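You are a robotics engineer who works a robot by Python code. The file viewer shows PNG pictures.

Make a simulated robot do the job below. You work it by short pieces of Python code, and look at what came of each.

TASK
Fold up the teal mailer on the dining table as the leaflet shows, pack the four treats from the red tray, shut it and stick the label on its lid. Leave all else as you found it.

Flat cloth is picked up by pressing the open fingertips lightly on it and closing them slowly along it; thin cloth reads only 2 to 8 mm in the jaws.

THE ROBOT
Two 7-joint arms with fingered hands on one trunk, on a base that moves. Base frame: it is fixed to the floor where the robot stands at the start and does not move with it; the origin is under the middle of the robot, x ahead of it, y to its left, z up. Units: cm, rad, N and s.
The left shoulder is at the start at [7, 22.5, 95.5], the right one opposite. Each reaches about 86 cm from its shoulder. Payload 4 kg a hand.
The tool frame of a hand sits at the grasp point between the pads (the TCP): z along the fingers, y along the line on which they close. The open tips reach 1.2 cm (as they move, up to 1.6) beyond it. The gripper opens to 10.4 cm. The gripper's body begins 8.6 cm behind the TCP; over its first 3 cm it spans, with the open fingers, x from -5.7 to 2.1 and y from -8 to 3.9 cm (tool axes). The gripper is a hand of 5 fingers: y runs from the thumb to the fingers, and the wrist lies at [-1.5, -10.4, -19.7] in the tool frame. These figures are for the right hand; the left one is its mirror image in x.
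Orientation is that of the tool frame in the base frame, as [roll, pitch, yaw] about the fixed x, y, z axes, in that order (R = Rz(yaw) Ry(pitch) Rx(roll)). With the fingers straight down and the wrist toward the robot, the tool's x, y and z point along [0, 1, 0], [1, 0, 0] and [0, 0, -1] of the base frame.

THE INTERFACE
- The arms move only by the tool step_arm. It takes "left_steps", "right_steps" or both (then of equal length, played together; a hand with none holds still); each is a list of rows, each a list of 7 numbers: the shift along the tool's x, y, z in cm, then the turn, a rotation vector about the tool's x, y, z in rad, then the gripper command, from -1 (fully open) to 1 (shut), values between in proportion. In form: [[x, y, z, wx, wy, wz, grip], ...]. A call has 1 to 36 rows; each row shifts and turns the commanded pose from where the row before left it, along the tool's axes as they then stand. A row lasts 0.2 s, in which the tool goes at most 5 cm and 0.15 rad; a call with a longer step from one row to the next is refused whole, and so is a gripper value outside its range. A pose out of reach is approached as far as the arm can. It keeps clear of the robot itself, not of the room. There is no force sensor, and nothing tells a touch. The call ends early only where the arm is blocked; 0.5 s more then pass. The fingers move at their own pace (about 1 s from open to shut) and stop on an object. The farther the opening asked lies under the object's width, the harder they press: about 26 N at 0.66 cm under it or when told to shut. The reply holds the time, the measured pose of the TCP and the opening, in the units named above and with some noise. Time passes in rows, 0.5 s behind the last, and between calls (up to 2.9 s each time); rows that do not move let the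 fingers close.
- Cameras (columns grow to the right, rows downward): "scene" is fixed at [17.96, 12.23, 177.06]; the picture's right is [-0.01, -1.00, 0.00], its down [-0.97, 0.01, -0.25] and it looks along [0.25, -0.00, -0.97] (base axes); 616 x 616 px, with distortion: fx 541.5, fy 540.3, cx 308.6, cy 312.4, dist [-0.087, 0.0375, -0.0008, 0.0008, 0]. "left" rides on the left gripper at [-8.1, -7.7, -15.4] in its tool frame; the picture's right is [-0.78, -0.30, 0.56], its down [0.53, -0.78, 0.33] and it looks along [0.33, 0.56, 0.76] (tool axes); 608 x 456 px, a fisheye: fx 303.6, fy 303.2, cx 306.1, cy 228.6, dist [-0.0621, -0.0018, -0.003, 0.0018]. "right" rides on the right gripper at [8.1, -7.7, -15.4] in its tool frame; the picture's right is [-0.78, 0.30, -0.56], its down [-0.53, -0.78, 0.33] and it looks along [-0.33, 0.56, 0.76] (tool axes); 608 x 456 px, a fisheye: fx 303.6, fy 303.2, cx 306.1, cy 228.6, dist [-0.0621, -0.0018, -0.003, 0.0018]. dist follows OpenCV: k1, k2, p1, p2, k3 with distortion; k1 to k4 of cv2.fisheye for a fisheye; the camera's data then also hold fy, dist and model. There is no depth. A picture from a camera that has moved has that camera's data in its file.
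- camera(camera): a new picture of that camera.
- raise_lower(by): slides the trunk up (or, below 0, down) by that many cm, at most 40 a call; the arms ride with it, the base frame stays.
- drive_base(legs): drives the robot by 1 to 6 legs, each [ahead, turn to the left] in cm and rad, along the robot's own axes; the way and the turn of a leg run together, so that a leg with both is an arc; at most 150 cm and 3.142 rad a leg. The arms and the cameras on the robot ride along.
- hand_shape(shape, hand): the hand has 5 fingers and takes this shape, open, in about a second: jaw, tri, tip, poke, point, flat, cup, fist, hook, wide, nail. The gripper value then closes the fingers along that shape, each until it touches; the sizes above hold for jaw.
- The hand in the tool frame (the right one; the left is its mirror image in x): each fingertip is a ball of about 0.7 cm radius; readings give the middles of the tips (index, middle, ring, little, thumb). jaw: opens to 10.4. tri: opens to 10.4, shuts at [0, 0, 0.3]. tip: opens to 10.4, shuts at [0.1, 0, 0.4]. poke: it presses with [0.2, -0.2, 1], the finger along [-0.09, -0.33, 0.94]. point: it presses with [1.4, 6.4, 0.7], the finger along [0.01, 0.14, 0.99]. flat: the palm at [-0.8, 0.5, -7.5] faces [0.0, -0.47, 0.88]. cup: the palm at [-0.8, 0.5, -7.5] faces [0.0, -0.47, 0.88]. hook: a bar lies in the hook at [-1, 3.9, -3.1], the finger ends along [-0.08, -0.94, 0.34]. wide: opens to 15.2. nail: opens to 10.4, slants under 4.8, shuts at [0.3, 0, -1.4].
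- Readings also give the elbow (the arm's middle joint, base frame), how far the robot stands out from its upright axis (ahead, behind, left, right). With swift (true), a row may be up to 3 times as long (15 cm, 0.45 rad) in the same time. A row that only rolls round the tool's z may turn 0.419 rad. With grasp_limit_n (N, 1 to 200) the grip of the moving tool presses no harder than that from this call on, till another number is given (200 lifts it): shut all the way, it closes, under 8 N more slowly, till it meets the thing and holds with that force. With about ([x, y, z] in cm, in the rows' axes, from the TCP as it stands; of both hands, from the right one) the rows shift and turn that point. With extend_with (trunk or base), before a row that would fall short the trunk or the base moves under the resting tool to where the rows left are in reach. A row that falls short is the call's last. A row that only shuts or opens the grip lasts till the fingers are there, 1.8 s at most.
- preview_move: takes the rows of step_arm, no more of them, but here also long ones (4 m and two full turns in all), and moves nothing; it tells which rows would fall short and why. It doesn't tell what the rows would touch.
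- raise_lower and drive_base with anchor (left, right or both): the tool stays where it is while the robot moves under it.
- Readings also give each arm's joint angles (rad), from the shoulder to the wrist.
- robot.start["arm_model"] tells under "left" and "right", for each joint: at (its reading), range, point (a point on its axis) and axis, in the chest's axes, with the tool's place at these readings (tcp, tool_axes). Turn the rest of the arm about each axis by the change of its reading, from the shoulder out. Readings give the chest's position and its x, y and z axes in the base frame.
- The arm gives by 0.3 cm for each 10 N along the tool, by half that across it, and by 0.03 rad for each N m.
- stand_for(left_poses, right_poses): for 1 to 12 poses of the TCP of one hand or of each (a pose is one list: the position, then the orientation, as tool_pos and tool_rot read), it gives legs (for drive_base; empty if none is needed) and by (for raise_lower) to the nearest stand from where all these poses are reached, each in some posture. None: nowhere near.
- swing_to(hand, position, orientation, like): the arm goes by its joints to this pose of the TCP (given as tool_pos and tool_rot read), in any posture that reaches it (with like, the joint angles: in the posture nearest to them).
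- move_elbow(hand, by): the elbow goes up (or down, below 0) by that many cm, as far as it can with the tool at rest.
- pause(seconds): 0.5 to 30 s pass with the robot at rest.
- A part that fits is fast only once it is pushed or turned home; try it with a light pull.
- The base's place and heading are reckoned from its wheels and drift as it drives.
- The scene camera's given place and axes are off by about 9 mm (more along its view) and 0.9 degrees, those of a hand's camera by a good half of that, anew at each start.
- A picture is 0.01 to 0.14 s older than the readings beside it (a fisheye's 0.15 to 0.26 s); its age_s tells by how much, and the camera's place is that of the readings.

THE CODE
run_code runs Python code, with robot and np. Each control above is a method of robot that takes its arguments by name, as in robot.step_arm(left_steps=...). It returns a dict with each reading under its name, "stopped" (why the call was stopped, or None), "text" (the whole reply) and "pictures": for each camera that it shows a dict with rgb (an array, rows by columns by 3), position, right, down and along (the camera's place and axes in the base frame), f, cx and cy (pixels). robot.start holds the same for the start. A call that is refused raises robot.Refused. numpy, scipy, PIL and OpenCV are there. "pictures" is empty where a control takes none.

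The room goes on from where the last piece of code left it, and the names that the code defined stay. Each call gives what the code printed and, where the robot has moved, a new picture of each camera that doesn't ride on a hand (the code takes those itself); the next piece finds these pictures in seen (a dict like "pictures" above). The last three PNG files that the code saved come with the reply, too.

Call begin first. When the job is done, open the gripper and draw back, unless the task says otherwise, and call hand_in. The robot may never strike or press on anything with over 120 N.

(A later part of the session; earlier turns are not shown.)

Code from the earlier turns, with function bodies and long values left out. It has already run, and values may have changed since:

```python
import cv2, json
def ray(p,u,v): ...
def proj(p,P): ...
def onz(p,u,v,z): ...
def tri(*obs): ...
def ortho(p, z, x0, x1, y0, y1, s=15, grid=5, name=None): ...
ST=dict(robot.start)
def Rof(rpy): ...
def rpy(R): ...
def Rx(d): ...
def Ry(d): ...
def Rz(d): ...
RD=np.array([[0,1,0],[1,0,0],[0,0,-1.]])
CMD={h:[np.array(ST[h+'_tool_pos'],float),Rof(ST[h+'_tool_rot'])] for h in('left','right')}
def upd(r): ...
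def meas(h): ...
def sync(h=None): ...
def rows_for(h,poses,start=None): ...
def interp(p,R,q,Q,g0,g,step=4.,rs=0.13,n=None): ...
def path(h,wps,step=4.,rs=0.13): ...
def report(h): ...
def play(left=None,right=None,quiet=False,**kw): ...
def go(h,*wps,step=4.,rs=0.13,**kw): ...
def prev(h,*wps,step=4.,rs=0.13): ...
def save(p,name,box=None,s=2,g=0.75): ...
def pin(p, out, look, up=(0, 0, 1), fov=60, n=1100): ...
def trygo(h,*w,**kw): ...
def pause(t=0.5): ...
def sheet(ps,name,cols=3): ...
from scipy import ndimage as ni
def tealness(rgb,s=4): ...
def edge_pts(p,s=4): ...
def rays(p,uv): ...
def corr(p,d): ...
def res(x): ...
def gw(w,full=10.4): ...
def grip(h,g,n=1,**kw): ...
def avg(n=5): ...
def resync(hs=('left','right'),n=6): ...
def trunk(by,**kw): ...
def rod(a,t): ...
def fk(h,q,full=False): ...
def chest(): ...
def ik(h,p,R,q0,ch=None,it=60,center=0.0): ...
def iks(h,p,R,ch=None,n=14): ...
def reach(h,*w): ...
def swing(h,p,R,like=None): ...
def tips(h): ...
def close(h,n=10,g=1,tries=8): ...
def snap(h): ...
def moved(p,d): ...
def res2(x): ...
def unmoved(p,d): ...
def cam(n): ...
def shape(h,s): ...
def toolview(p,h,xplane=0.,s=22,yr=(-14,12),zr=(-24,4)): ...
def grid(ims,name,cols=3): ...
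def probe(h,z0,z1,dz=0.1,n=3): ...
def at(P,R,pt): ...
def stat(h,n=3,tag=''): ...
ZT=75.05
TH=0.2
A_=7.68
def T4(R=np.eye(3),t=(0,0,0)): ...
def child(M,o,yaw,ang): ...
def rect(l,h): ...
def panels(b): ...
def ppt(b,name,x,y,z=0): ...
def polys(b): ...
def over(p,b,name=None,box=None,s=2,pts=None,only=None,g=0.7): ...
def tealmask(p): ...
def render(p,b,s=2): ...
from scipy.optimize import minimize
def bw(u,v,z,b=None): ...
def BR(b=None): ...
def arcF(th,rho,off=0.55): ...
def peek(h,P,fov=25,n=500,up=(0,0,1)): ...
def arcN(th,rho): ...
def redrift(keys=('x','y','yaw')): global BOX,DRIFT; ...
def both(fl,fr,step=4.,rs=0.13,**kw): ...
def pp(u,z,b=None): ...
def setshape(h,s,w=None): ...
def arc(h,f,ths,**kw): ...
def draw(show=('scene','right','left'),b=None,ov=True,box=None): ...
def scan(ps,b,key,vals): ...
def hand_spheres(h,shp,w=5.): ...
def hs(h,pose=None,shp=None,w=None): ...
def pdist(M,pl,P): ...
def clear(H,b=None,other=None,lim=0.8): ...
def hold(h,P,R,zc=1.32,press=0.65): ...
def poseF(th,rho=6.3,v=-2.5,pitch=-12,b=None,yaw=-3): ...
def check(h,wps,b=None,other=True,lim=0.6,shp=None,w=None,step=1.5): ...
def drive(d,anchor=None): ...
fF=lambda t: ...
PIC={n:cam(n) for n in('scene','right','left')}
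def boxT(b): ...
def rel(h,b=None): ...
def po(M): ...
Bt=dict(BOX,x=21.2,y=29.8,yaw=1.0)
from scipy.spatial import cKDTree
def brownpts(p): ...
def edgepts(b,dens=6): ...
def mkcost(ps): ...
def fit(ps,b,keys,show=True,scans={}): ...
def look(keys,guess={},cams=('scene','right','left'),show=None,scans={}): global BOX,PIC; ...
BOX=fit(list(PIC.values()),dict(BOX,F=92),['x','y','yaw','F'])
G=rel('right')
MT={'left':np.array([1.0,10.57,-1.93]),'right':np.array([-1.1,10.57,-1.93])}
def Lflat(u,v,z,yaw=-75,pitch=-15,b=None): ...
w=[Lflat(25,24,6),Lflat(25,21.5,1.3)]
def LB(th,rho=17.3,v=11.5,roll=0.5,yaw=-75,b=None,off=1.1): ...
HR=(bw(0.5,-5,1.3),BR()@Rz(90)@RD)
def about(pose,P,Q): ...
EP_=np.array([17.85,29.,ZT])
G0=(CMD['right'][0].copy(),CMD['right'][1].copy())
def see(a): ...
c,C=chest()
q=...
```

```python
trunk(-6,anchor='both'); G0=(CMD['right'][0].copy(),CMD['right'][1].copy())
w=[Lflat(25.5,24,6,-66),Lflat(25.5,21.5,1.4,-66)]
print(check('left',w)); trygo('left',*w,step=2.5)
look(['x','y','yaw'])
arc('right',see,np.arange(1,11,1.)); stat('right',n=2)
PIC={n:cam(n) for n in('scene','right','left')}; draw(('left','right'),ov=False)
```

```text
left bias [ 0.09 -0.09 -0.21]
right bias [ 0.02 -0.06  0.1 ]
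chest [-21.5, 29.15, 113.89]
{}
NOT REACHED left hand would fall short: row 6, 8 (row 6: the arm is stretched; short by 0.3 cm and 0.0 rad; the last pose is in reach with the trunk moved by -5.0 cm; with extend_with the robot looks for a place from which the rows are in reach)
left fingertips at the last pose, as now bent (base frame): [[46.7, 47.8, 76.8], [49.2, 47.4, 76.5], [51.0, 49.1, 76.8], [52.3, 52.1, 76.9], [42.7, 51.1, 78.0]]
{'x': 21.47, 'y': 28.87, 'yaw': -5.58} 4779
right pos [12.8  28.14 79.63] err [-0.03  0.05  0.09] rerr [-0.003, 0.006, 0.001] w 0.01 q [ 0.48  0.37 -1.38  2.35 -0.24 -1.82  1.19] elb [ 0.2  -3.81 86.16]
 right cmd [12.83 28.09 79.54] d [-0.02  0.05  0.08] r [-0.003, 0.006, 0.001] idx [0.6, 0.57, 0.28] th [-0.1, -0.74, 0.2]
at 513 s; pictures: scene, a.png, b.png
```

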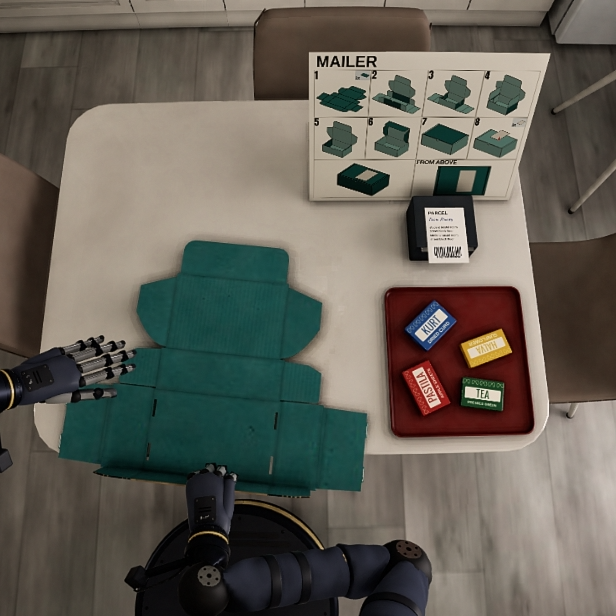

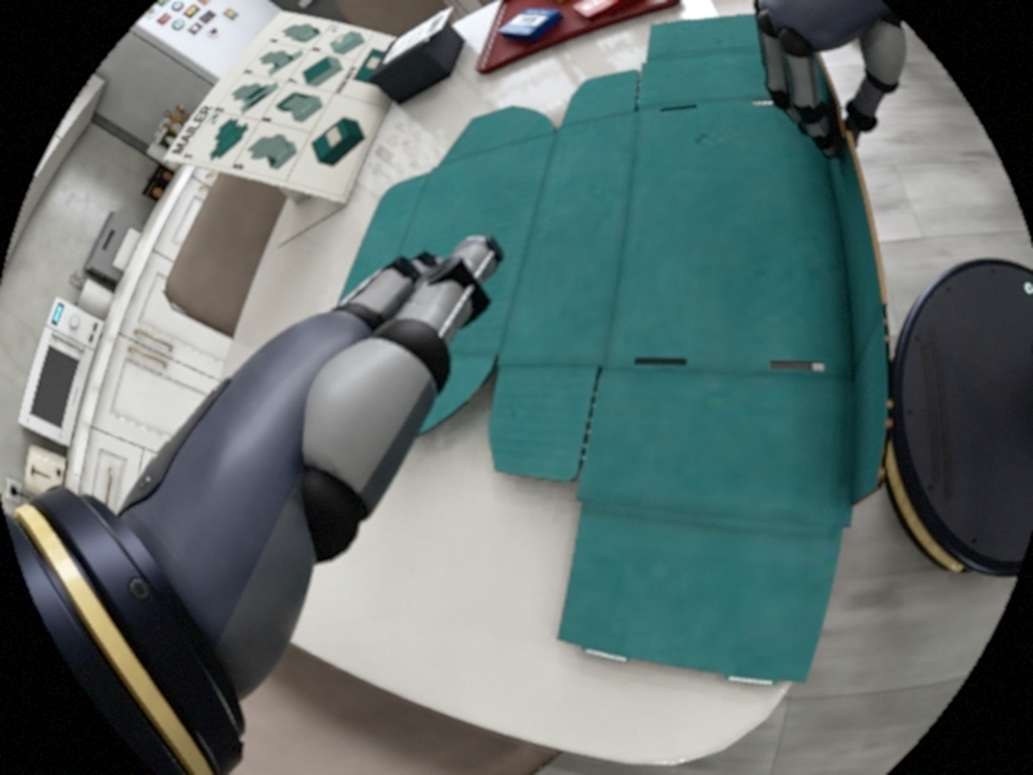

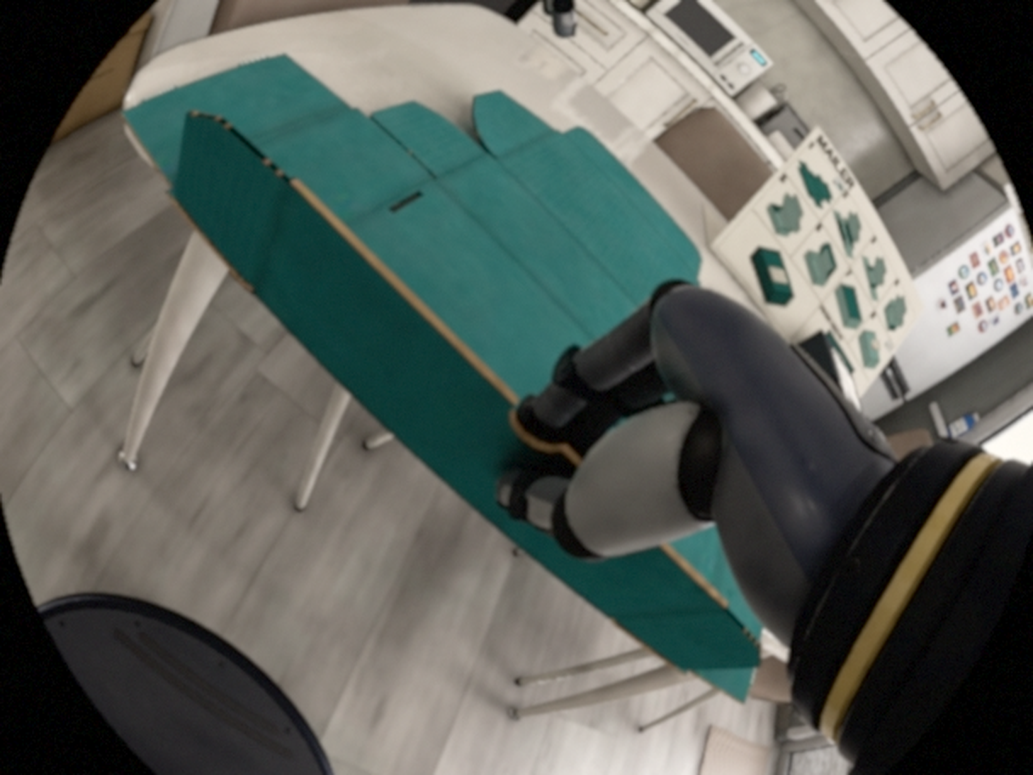

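```python
_pan=panels
def panels(b):
    P=_pan(b); a=b.get('tip',0)
    if a:
        Q=Rz(1)@Ry(-a)@Rz(-1); M=T4(Q,EP_-Q@EP_); P={k:(M@v[0],v[1]) for k,v in P.items()}
    return P
arc('right',see,np.arange(11,18,1.))
look(['x','y','yaw','tip','Bk','lid','F'],dict(tip=15,Bk=-5,lid=-2,F=88),show=('left','right','scene'))
print(polys(BOX)['dL'],polys(BOX)['tuck'][[3,4]])
```

```text
right pos [12.27 28.07 79.  ] err [-0.05 -0.01  0.11] rerr [0.005, 0.005, 0.001] w 0.05 q [ 0.45  0.41 -1.49  2.34 -0.45 -1.76  1.23] elb [-1.35 -4.79 85.68]
{'x': 21.21, 'y': 28.92, 'yaw': -5.04, 'tip': 12.67, 'Bk': -2.63, 'lid': -0.8, 'F': 87.54} 5388
[[37.5  38.43 79.22]
 [37.75 39.61 79.27]
 [38.52 41.05 79.41]
 [40.65 42.77 79.77]
 [44.17 44.61 80.36]
 [49.38 44.14 81.21]
 [51.12 37.21 81.43]] [[57.15 16.85 82.22]
 [58.65 34.38 82.63]]
at 515 s; pictures: scene, a.png, b.png, c.png
```

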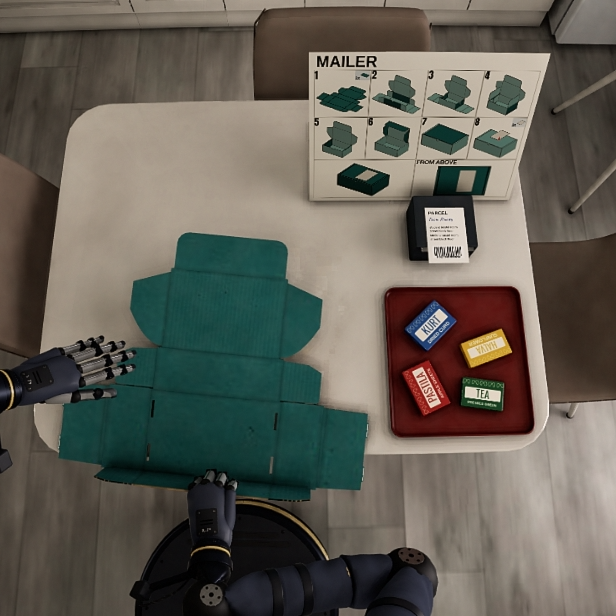

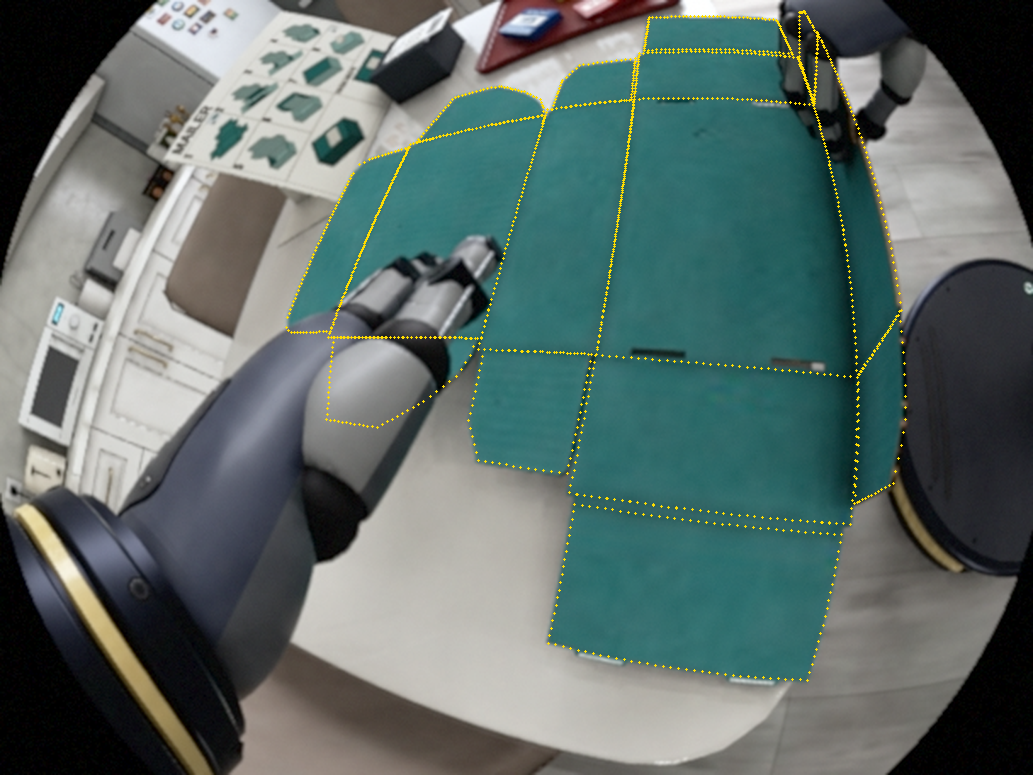

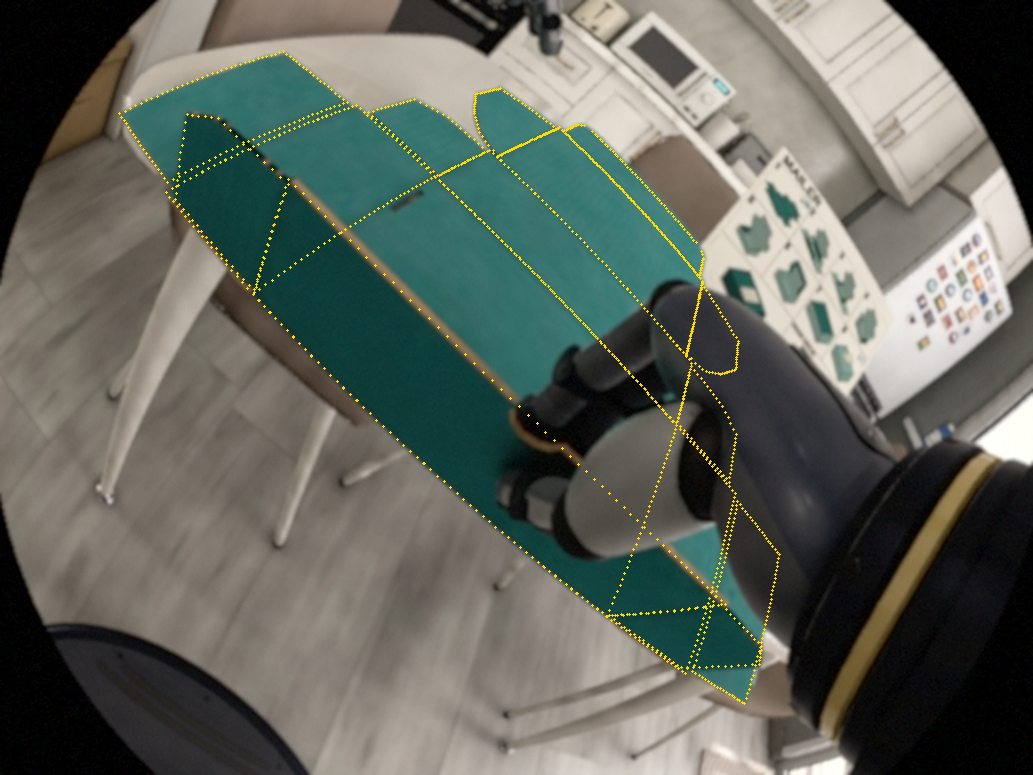

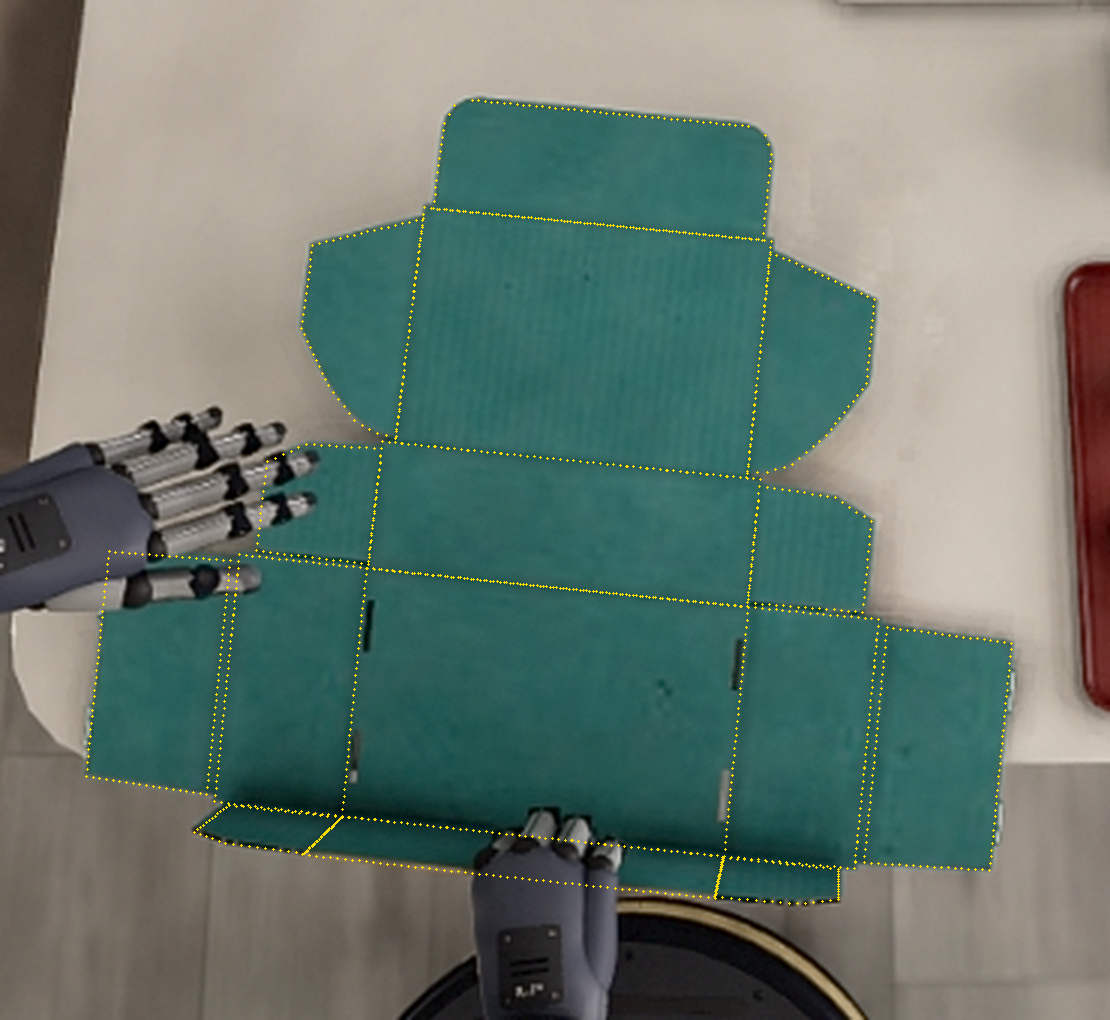

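```python
Bflat=dict(BOX,tip=0,Bk=0,lid=0,F=91)
for yw,pt,u in ((-55,-20,26),(-50,-20,26.5),(-45,-20,27),(-58,-17,25.5)):
    w=[Lflat(u-3,24,7,yw,pt,Bflat),Lflat(u-3,21.5,1.2,yw,pt,Bflat),Lflat(u,10.5,1.0,yw,pt,Bflat)]
    print(yw,pt,check('left',w),reach('left',*w)[1][:90]); print('   lowered',clear(hs('left',w[-1]),dict(Bflat,Bk=9),lim=1.5))
```

```text
-55 -20 {'dL:index': -0.0, 'dL:mid': 0.2, 'dL:palm': -0.4} every row is in reach
   lowered {'lid:mid': 0.8, 'lid:index': 0.0, 'lid:thumb': 0.4, 'dL:little': -0.6, 'dL:thumb': -0.8, 'dL:palm': 1.0, 'dL:mid': -0.8, 'dL:ring': -0.9, 'dL:index': -0.7}
-50 -20 {'dL:mid': -0.0, 'dL:index': -0.2, 'dL:palm': -0.5, 'dL:ring': 0.5} every row is in reach
   lowered {'lid:mid': 0.8, 'lid:index': -0.1, 'lid:thumb': -0.2, 'dL:little': -0.6, 'dL:thumb': -0.8, 'dL:palm': 0.9, 'dL:mid': -0.9, 'dL:ring': -0.9, 'dL:index': -0.7}
-45 -20 {'dL:index': -0.2, 'dL:mid': -0.1, 'dL:palm': -0.6, 'dL:ring': 0.3} every row is in reach
   lowered {'eBL:thumb': 1.3, 'lid:mid': 0.8, 'lid:index': -0.2, 'lid:thumb': -0.6, 'dL:little': -0.7, 'dL:thumb': -0.8, 'dL:palm': 0.9, 'dL:mid': -0.9, 'dL:ring': -0.9, 'dL:index': -0.8}
-58 -17 {'dL:mid': -0.2, 'dL:index': -0.3, 'dL:palm': -0.6, 'dL:ring': 0.4} every row is in reach
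   lowered {'lid:mid': 0.7, 'lid:index': -0.0, 'lid:thumb': 0.8, 'dL:little': -0.8, 'dL:thumb': -0.4, 'dL:palm': 1.4, 'dL:mid': -0.7, 'dL:ring': -0.8, 'dL:index': -0.7}
at 515 s; pictures: scene
```

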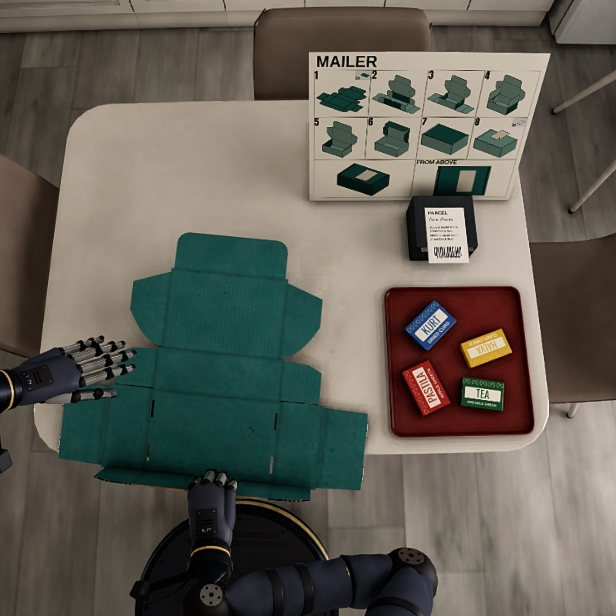

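```python
yw,pt,u=-55,-20,26
w=[Lflat(u-3,24,7,yw,pt,Bflat),Lflat(u-3,21.5,1.2,yw,pt,Bflat)]
go('left',*w,step=2.5); resync(['left'],n=3); go('left',Lflat(u,12,1.0,yw,pt,Bflat),step=1.5)
im1=over(cam('left'),None,s=1.5)
arc('right',see,np.arange(16,5,-1.)); stat('right',n=2)
look(['x','y','yaw','tip','Bk','dL'],dict(tip=6,Bk=4,lid=0,F=90,dL=5)); grid([im1,over(PIC['left'],BOX,s=1.5),over(PIC['right'],BOX,s=1.5)],'a.png',2)
```

```text
left pos [40.48 56.04 70.89] err [-0.03  0.19  0.07] rerr [-0.002, 0.0, 0.0] w 9.61 q [ 0.58  0.57 -0.4   0.96  1.68 -1.09 -1.41] elb [ 2.64 68.5  91.32]
left bias [-0.04  0.19  0.09]
left pos [42.72 45.95 70.64] err [ 0.05 -0.17  0.02] rerr [0.0, -0.001, -0.001] w 9.61 q [ 0.64  0.44 -0.52  1.    1.57 -0.95 -1.25] elb [ 5.34 64.67 90.53]
right pos [13.19 28.16 79.9 ] err [0.04 0.07 0.02] rerr [-0.005, -0.001, 0.0] w 0.03 q [ 0.49  0.36 -1.32  2.34 -0.14 -1.84  1.16] elb [ 0.55 -3.3  86.51]
 right cmd [13.15 28.09 79.88] d [0.03 0.05 0.02] r [-0.005, -0.001, 0.0] idx [0.64, 0.64, 0.22] th [0.01, -0.86, 0.19]
{'x': 21.58, 'y': 29.45, 'yaw': -5.8, 'tip': 6.42, 'Bk': 2.38, 'dL': 9.51} 6023
at 524 s; pictures: scene, a.png
```

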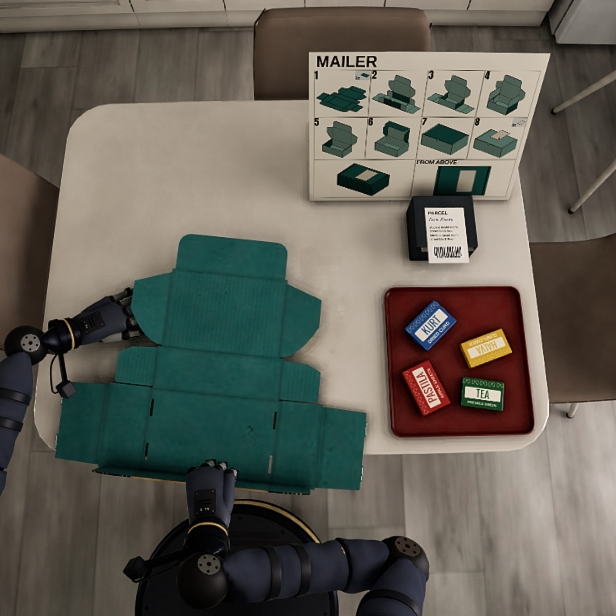

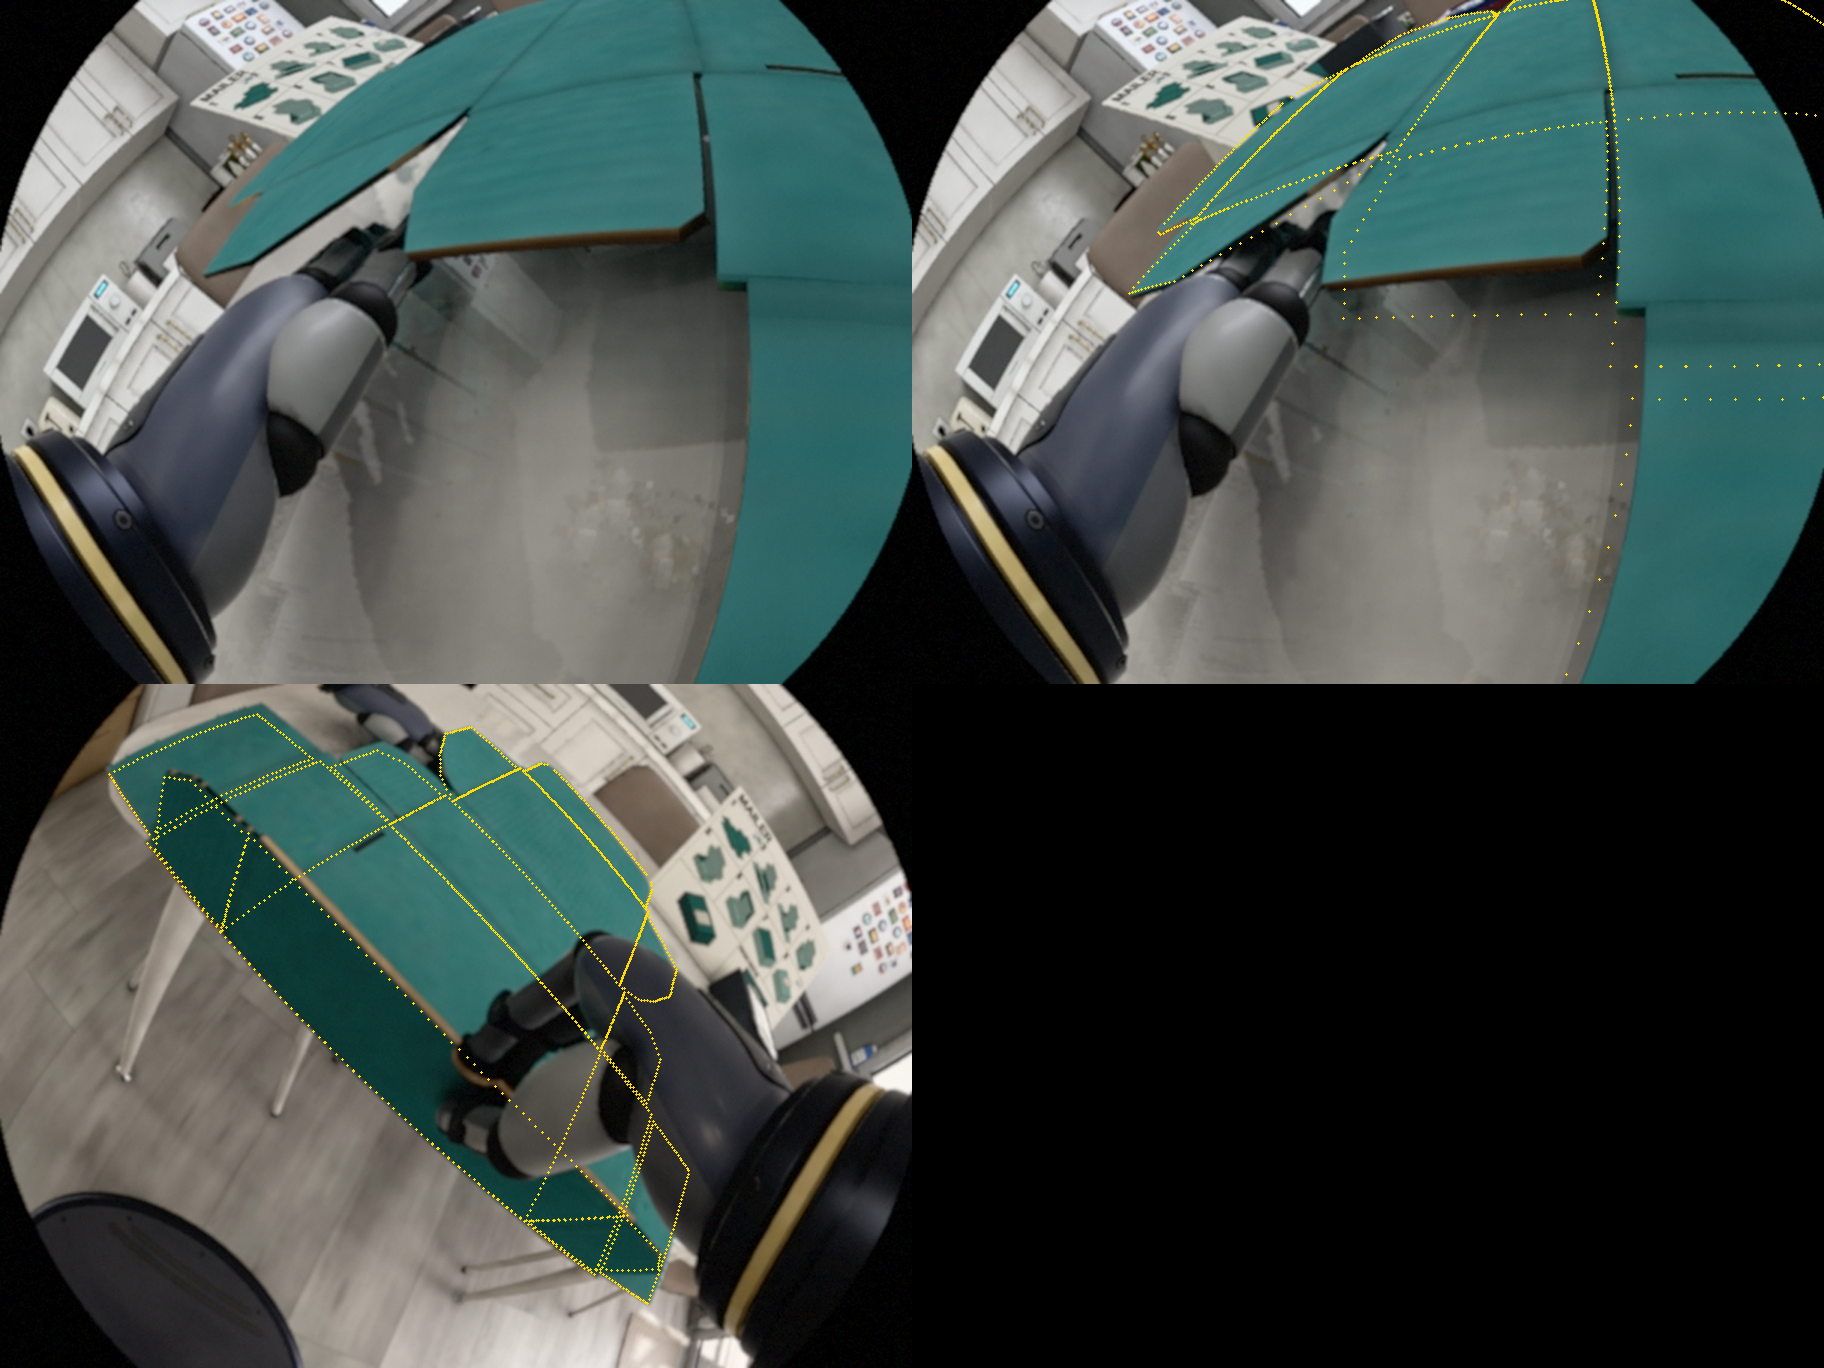

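```python
arc('right',see,[7,8,9,10],quiet=True)
grip('right',gw(4.5),n=2,quiet=True); pause(0.7)
go('right',(CMD['right'][0]+[-0.8,0,5.5],None),step=1.5,quiet=True)
look(['x','y','yaw','tip','Bk','dL','F'],cams=('scene','right'))
Bflat=dict(BOX,tip=0,Bk=15,dL=5)
HR=(bw(0.8,3.5,1.3,Bflat),BR()@Rz(35)@RD)
w=[(HR[0]+[-2,0,10],HR[1],gw(6)),(HR[0]+[0,0,4],HR[1])]
print(check('right',w,w=6),reach('right',*w,HR)); print(clear(hs('right',HR,w=6),dict(Bflat,Bk=103)))
def touch(h,pose,b,names,shp=None,w=None,side=-1):
    # shift pose along the first panel's normal so that the hand just touches the panels from their outer side
    P=panels(b); n=P[names[0]][0][:3,2]*(-side); C,r,t=hs(h,pose,shp,w); m=-99; who=None
    for k in names:
        M,pl=P[k]; q=(C-M[:3,3])@M[:3,:3]; q0=q.copy(); q0[:,2]=0
        e=pdist(M,pl,q0@M[:3,:3].T+M[:3,3])+TH/2; ok=e<r
        if ok.any():
            d=np.where(ok,-side*q[:,2]+np.sqrt(np.maximum(r*r-e*e,0))+TH/2,-99)
            if d.max()>m: m=d.max(); who=(k,t[d.argmax()],np.round(q[d.argmax(),:2],1).tolist())
    return (pose[0]-n*m,pose[1]),who
def LB(th,b=None,info=False):
    b=dict(b or Bflat,Bk=th,dL=0,lid=0); t=np.radians(th); f=lambda *v: np.interp(th,[20,50,105],v)
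    rho=f(18.3,18,17.5); v=f(11.5,9.5,9); R=BR(b)@Ry(-f(0,25,65))@Rz(f(-55,-78,-90))@Ry(f(-20,-34,-38))@RD
    P=bw(A_+rho*np.cos(t),v,0.1+rho*np.sin(t),b); ps,who=touch('left',(at(P,R,MT['left']),R),b,['lid','dL'])
    return (ps,who) if info else ps
for th in (20,30,40,50,70,90,103):
    ps,who=LB(th,info=True); print(th,who,ps[0],{k:v for k,v in clear(hs('left',ps),dict(Bflat,Bk=th,dL=0),hs('right',HR,w=6)).items() if k[:2] not in('li','dL')})
print(CMD['left'][0],reach('left',*[LB(t) for t in (20,30,40,50,70,90,103)]))
```

```text
{'x': 21.2, 'y': 29.04, 'yaw': -5.37, 'tip': 7.25, 'Bk': 2.02, 'dL': 5.8, 'F': 89.1} 4400
{} (True, 'every row is in reach')
{'base:mid': 0.0, 'base:index': 0.0, 'base:thumb': 0.1, 'base:ring': 0.5, 'Bk:mid': 0.1, 'Bk:little': -0.7, 'Bk:ring': -0.9, 'lid:mid': 0.3, 'lid:palm': -1.1, 'lid:little': -0.9, 'lid:ring': -0.6}
20 ('dL', np.str_('palm'), [6.9, -5.5]) [43.72 45.53 70.11] {'table:mid': -0.2}
30 ('dL', np.str_('palm'), [7.3, -6.0]) [44.97 45.08 72.75] {}
40 ('dL', np.str_('palm'), [7.4, -6.7]) [45.55 44.45 75.74] {}
50 ('dL', np.str_('palm'), [7.4, -7.4]) [45.36 43.65 78.86] {}
70 ('dL', np.str_('thumb'), [3.2, -4.6]) [42.74 43.7  83.62] {}
90 ('dL', np.str_('thumb'), [3.5, -4.9]) [39.17 43.78 87.01] {}
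103 ('dL', np.str_('thumb'), [3.6, -5.1]) [36.34 43.86 88.46] {}
[42.67 46.12 70.62] (True, 'every row is in reach')
at 530 s; pictures: scene
```

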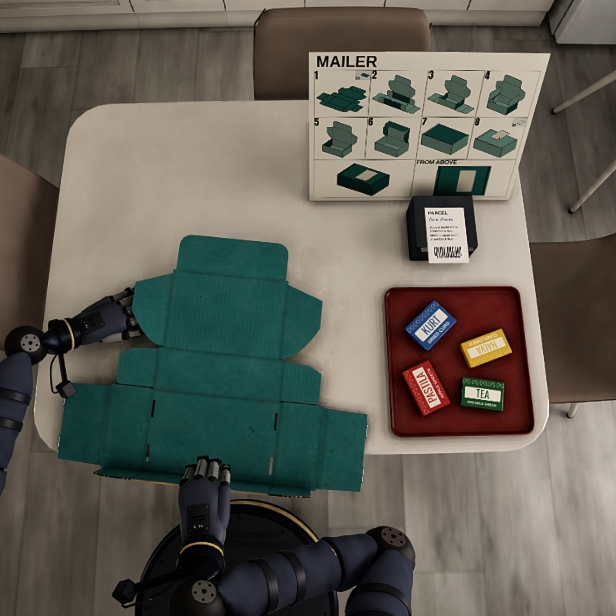

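```python
HR=(bw(0.8,3.0,1.3,Bflat),BR()@Rz(22)@RD)
w=[(HR[0]+[-2,0,10],HR[1],gw(6)),(HR[0]+[0,0,2.5],HR[1])]
print(check('right',w,w=6),clear(hs('right',HR,w=6),dict(Bflat,Bk=92,lid=16)))
if trygo('right',*w,step=2.5):
    go('right',(HR[0]+[0,0,0.6],HR[1]),step=0.5,quiet=True); go('right',(HR[0]+[0,0,-0.7],HR[1]),step=0.4); stat('right',n=2)
    look(['x','y','yaw','Bk','dL'],dict(tip=0,Bk=12,dL=10),cams=('scene','right'))
    Bflat.update({k:BOX[k] for k in('x','y','yaw')})
    arc('left',LB,np.arange(23,51,2.5)); stat('left',n=2); stat('right',n=2)
    look(['x','y','yaw','Bk','lid','dL'],dict(Bk=38,lid=12,dL=15),show=('scene','right','left'))
```

```text
{} {'base:mid': 0.0, 'base:index': 0.0, 'base:thumb': 0.1, 'base:ring': 0.5, 'Bk:mid': 0.8, 'Bk:little': -0.5, 'Bk:ring': 0.1, 'lid:palm': 0.8, 'lid:little': 0.1}
right pos [22.37 31.9  78.95] err [ 0.09 -0.05  0.1 ] rerr [-0.004, 0.007, 0.005] w 5.86 q [ 0.65  0.28 -1.15  2.01  0.21 -1.61  0.95] elb [ 5.4  -0.57 88.46]
right pos [22.5  32.08 76.46] err [0.22 0.13 0.81] rerr [-0.0, -0.007, -0.001] w 5.93 q [ 0.61  0.29 -1.17  1.97  0.15 -1.52  0.96] elb [ 4.12 -1.01 87.88]
 right cmd [22.28 31.95 75.65] d [0.23 0.14 0.82] r [0.002, -0.006, 0.001] idx [0.61, 3.74, 0.43] th [0.0, -3.86, 0.26]
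{'x': 21.06, 'y': 28.91, 'yaw': -5.4, 'Bk': 11.81, 'dL': 16.01} 4535
left pos [45.37 43.31 78.97] err [ 0.19 -0.2  -0.03] rerr [0.001, -0.002, 0.011] w 0.0 q [ 0.8   0.32 -0.34  0.68  1.85 -1.35 -2.11] elb [ 9.7  61.11 93.09]
 left cmd [45.18 43.51 79.  ] d [ 0.17 -0.17 -0.05] r [0.0, -0.003, 0.006] idx [-1.23, 9.76, -2.6] th [-4.13, 5.75, -4.76]
 right cmd [22.28 31.95 75.65] d [0.19 0.15 0.82] r [0.0, -0.005, 0.004] idx [0.61, 3.74, 0.43] th [0.0, -3.86, 0.26]
{'x': 21.04, 'y': 28.98, 'yaw': -5.39, 'Bk': 42.41, 'lid': 7.36, 'dL': 16.86} 4713
at 540 s; pictures: scene, a.png, b.png, c.png
```

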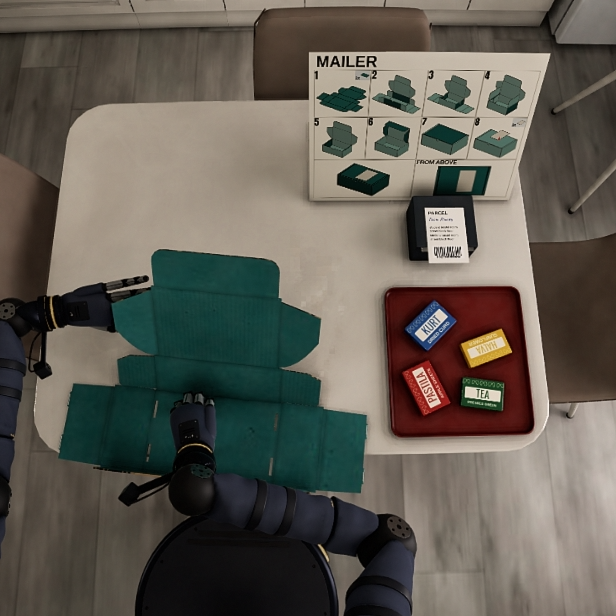

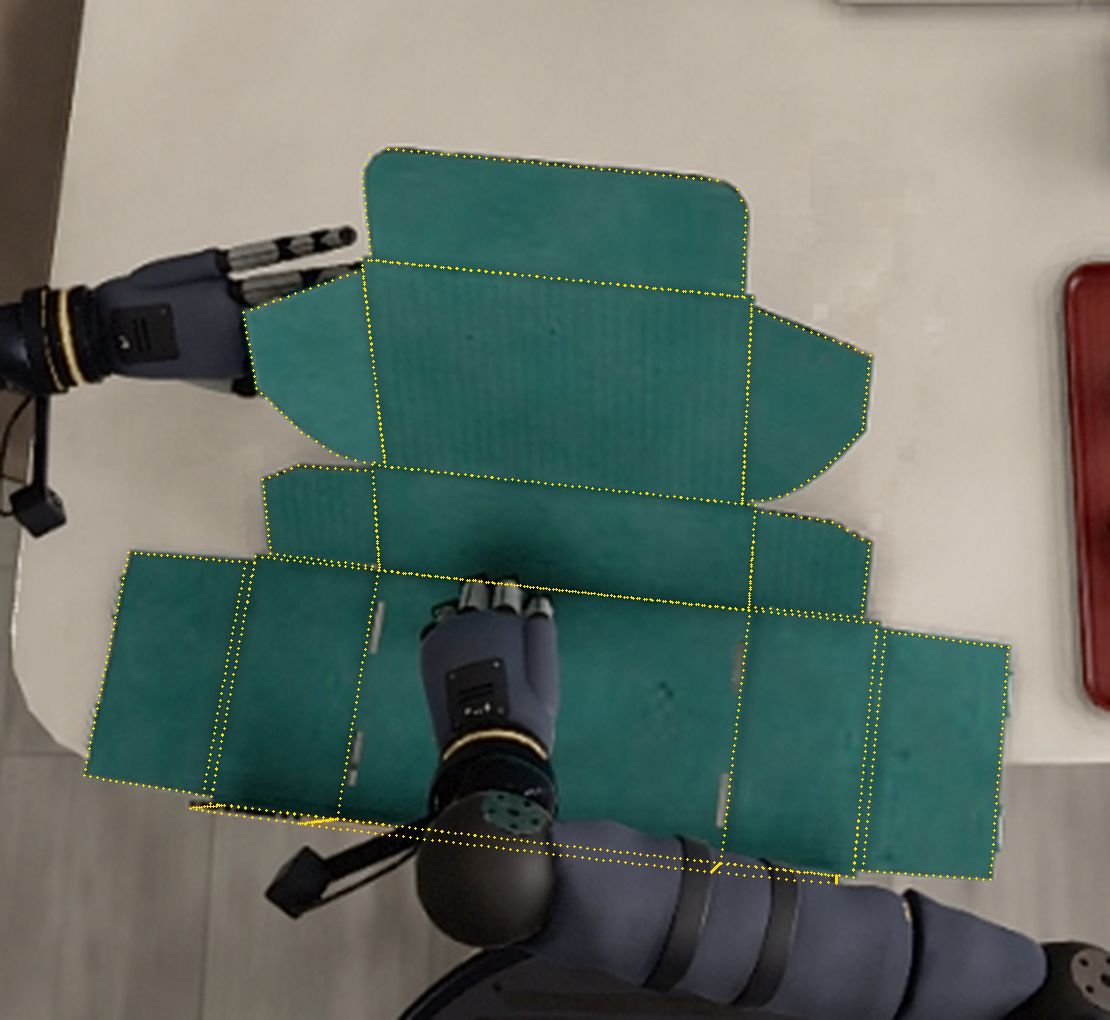

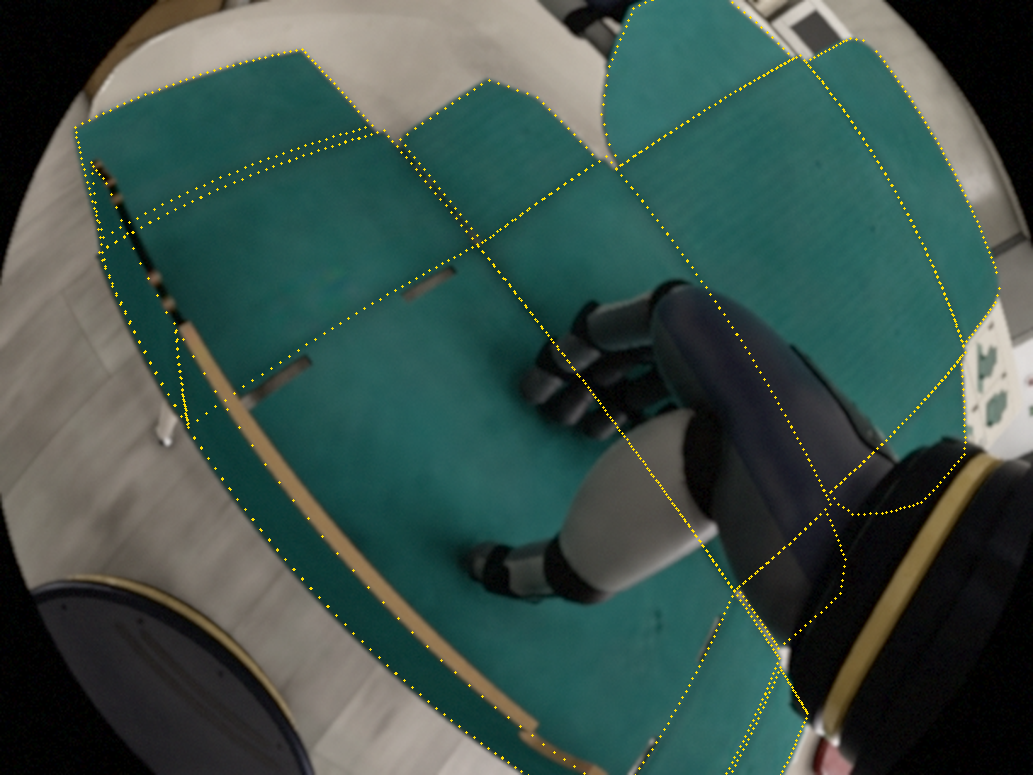

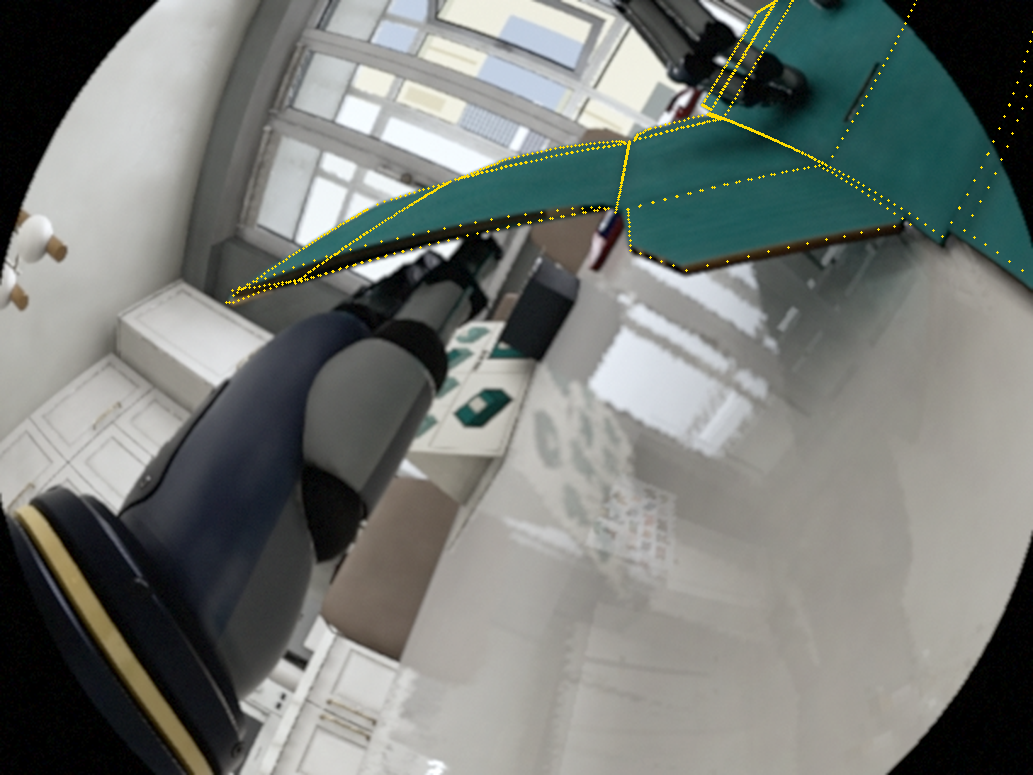

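```python
arc('left',LB,np.arange(53,97,3.)); stat('right',n=2)
look(['x','y','yaw','Bk','lid','dL','F'],dict(Bk=86,lid=9,dL=12),cams=('scene','right','left'))
ims=[over(PIC['right'],BOX,s=1.5),over(PIC['left'],BOX,s=1.5)]
arc('left',LB,np.arange(92,41,-4.)); pause(1)
look(['x','y','yaw','Bk','lid','dL'],dict(Bk=52,lid=0,dL=0),scans=dict(Bk=np.arange(40,70,4.)))
grid(ims+[over(PIC['right'],BOX,s=1.5),over(PIC['left'],BOX,s=1.5)],'a.png',2)
```

```text
left pos [37.85 43.46 87.54] err [-0.14 -0.21 -0.11] rerr [0.001, 0.002, 0.003] w 0.0 q [ 0.5   0.48 -0.21  1.35  1.93 -1.35 -2.35] elb [ 1.57 66.02 88.69]
 right cmd [22.28 31.95 75.65] d [-0.01  0.2   0.64] r [0.0, -0.007, 0.005] idx [0.61, 3.74, 0.43] th [0.0, -3.87, 0.31]
{'x': 20.99, 'y': 28.91, 'yaw': -5.13, 'Bk': 88.33, 'lid': 8.87, 'dL': 17.35, 'F': 91.49} 4472
left pos [45.43 43.93 76.89] err [ 0.   -0.07 -0.11] rerr [-0.002, 0.0, 0.001] w 0.0 q [ 0.78  0.33 -0.34  0.69  1.81 -1.27 -1.99] elb [ 9.3  61.29 92.37]
{'x': 21.05, 'y': 28.93, 'yaw': -5.28, 'Bk': 52.26, 'lid': 0.15, 'dL': 4.86} 4663
at 550 s; pictures: scene, a.png
```

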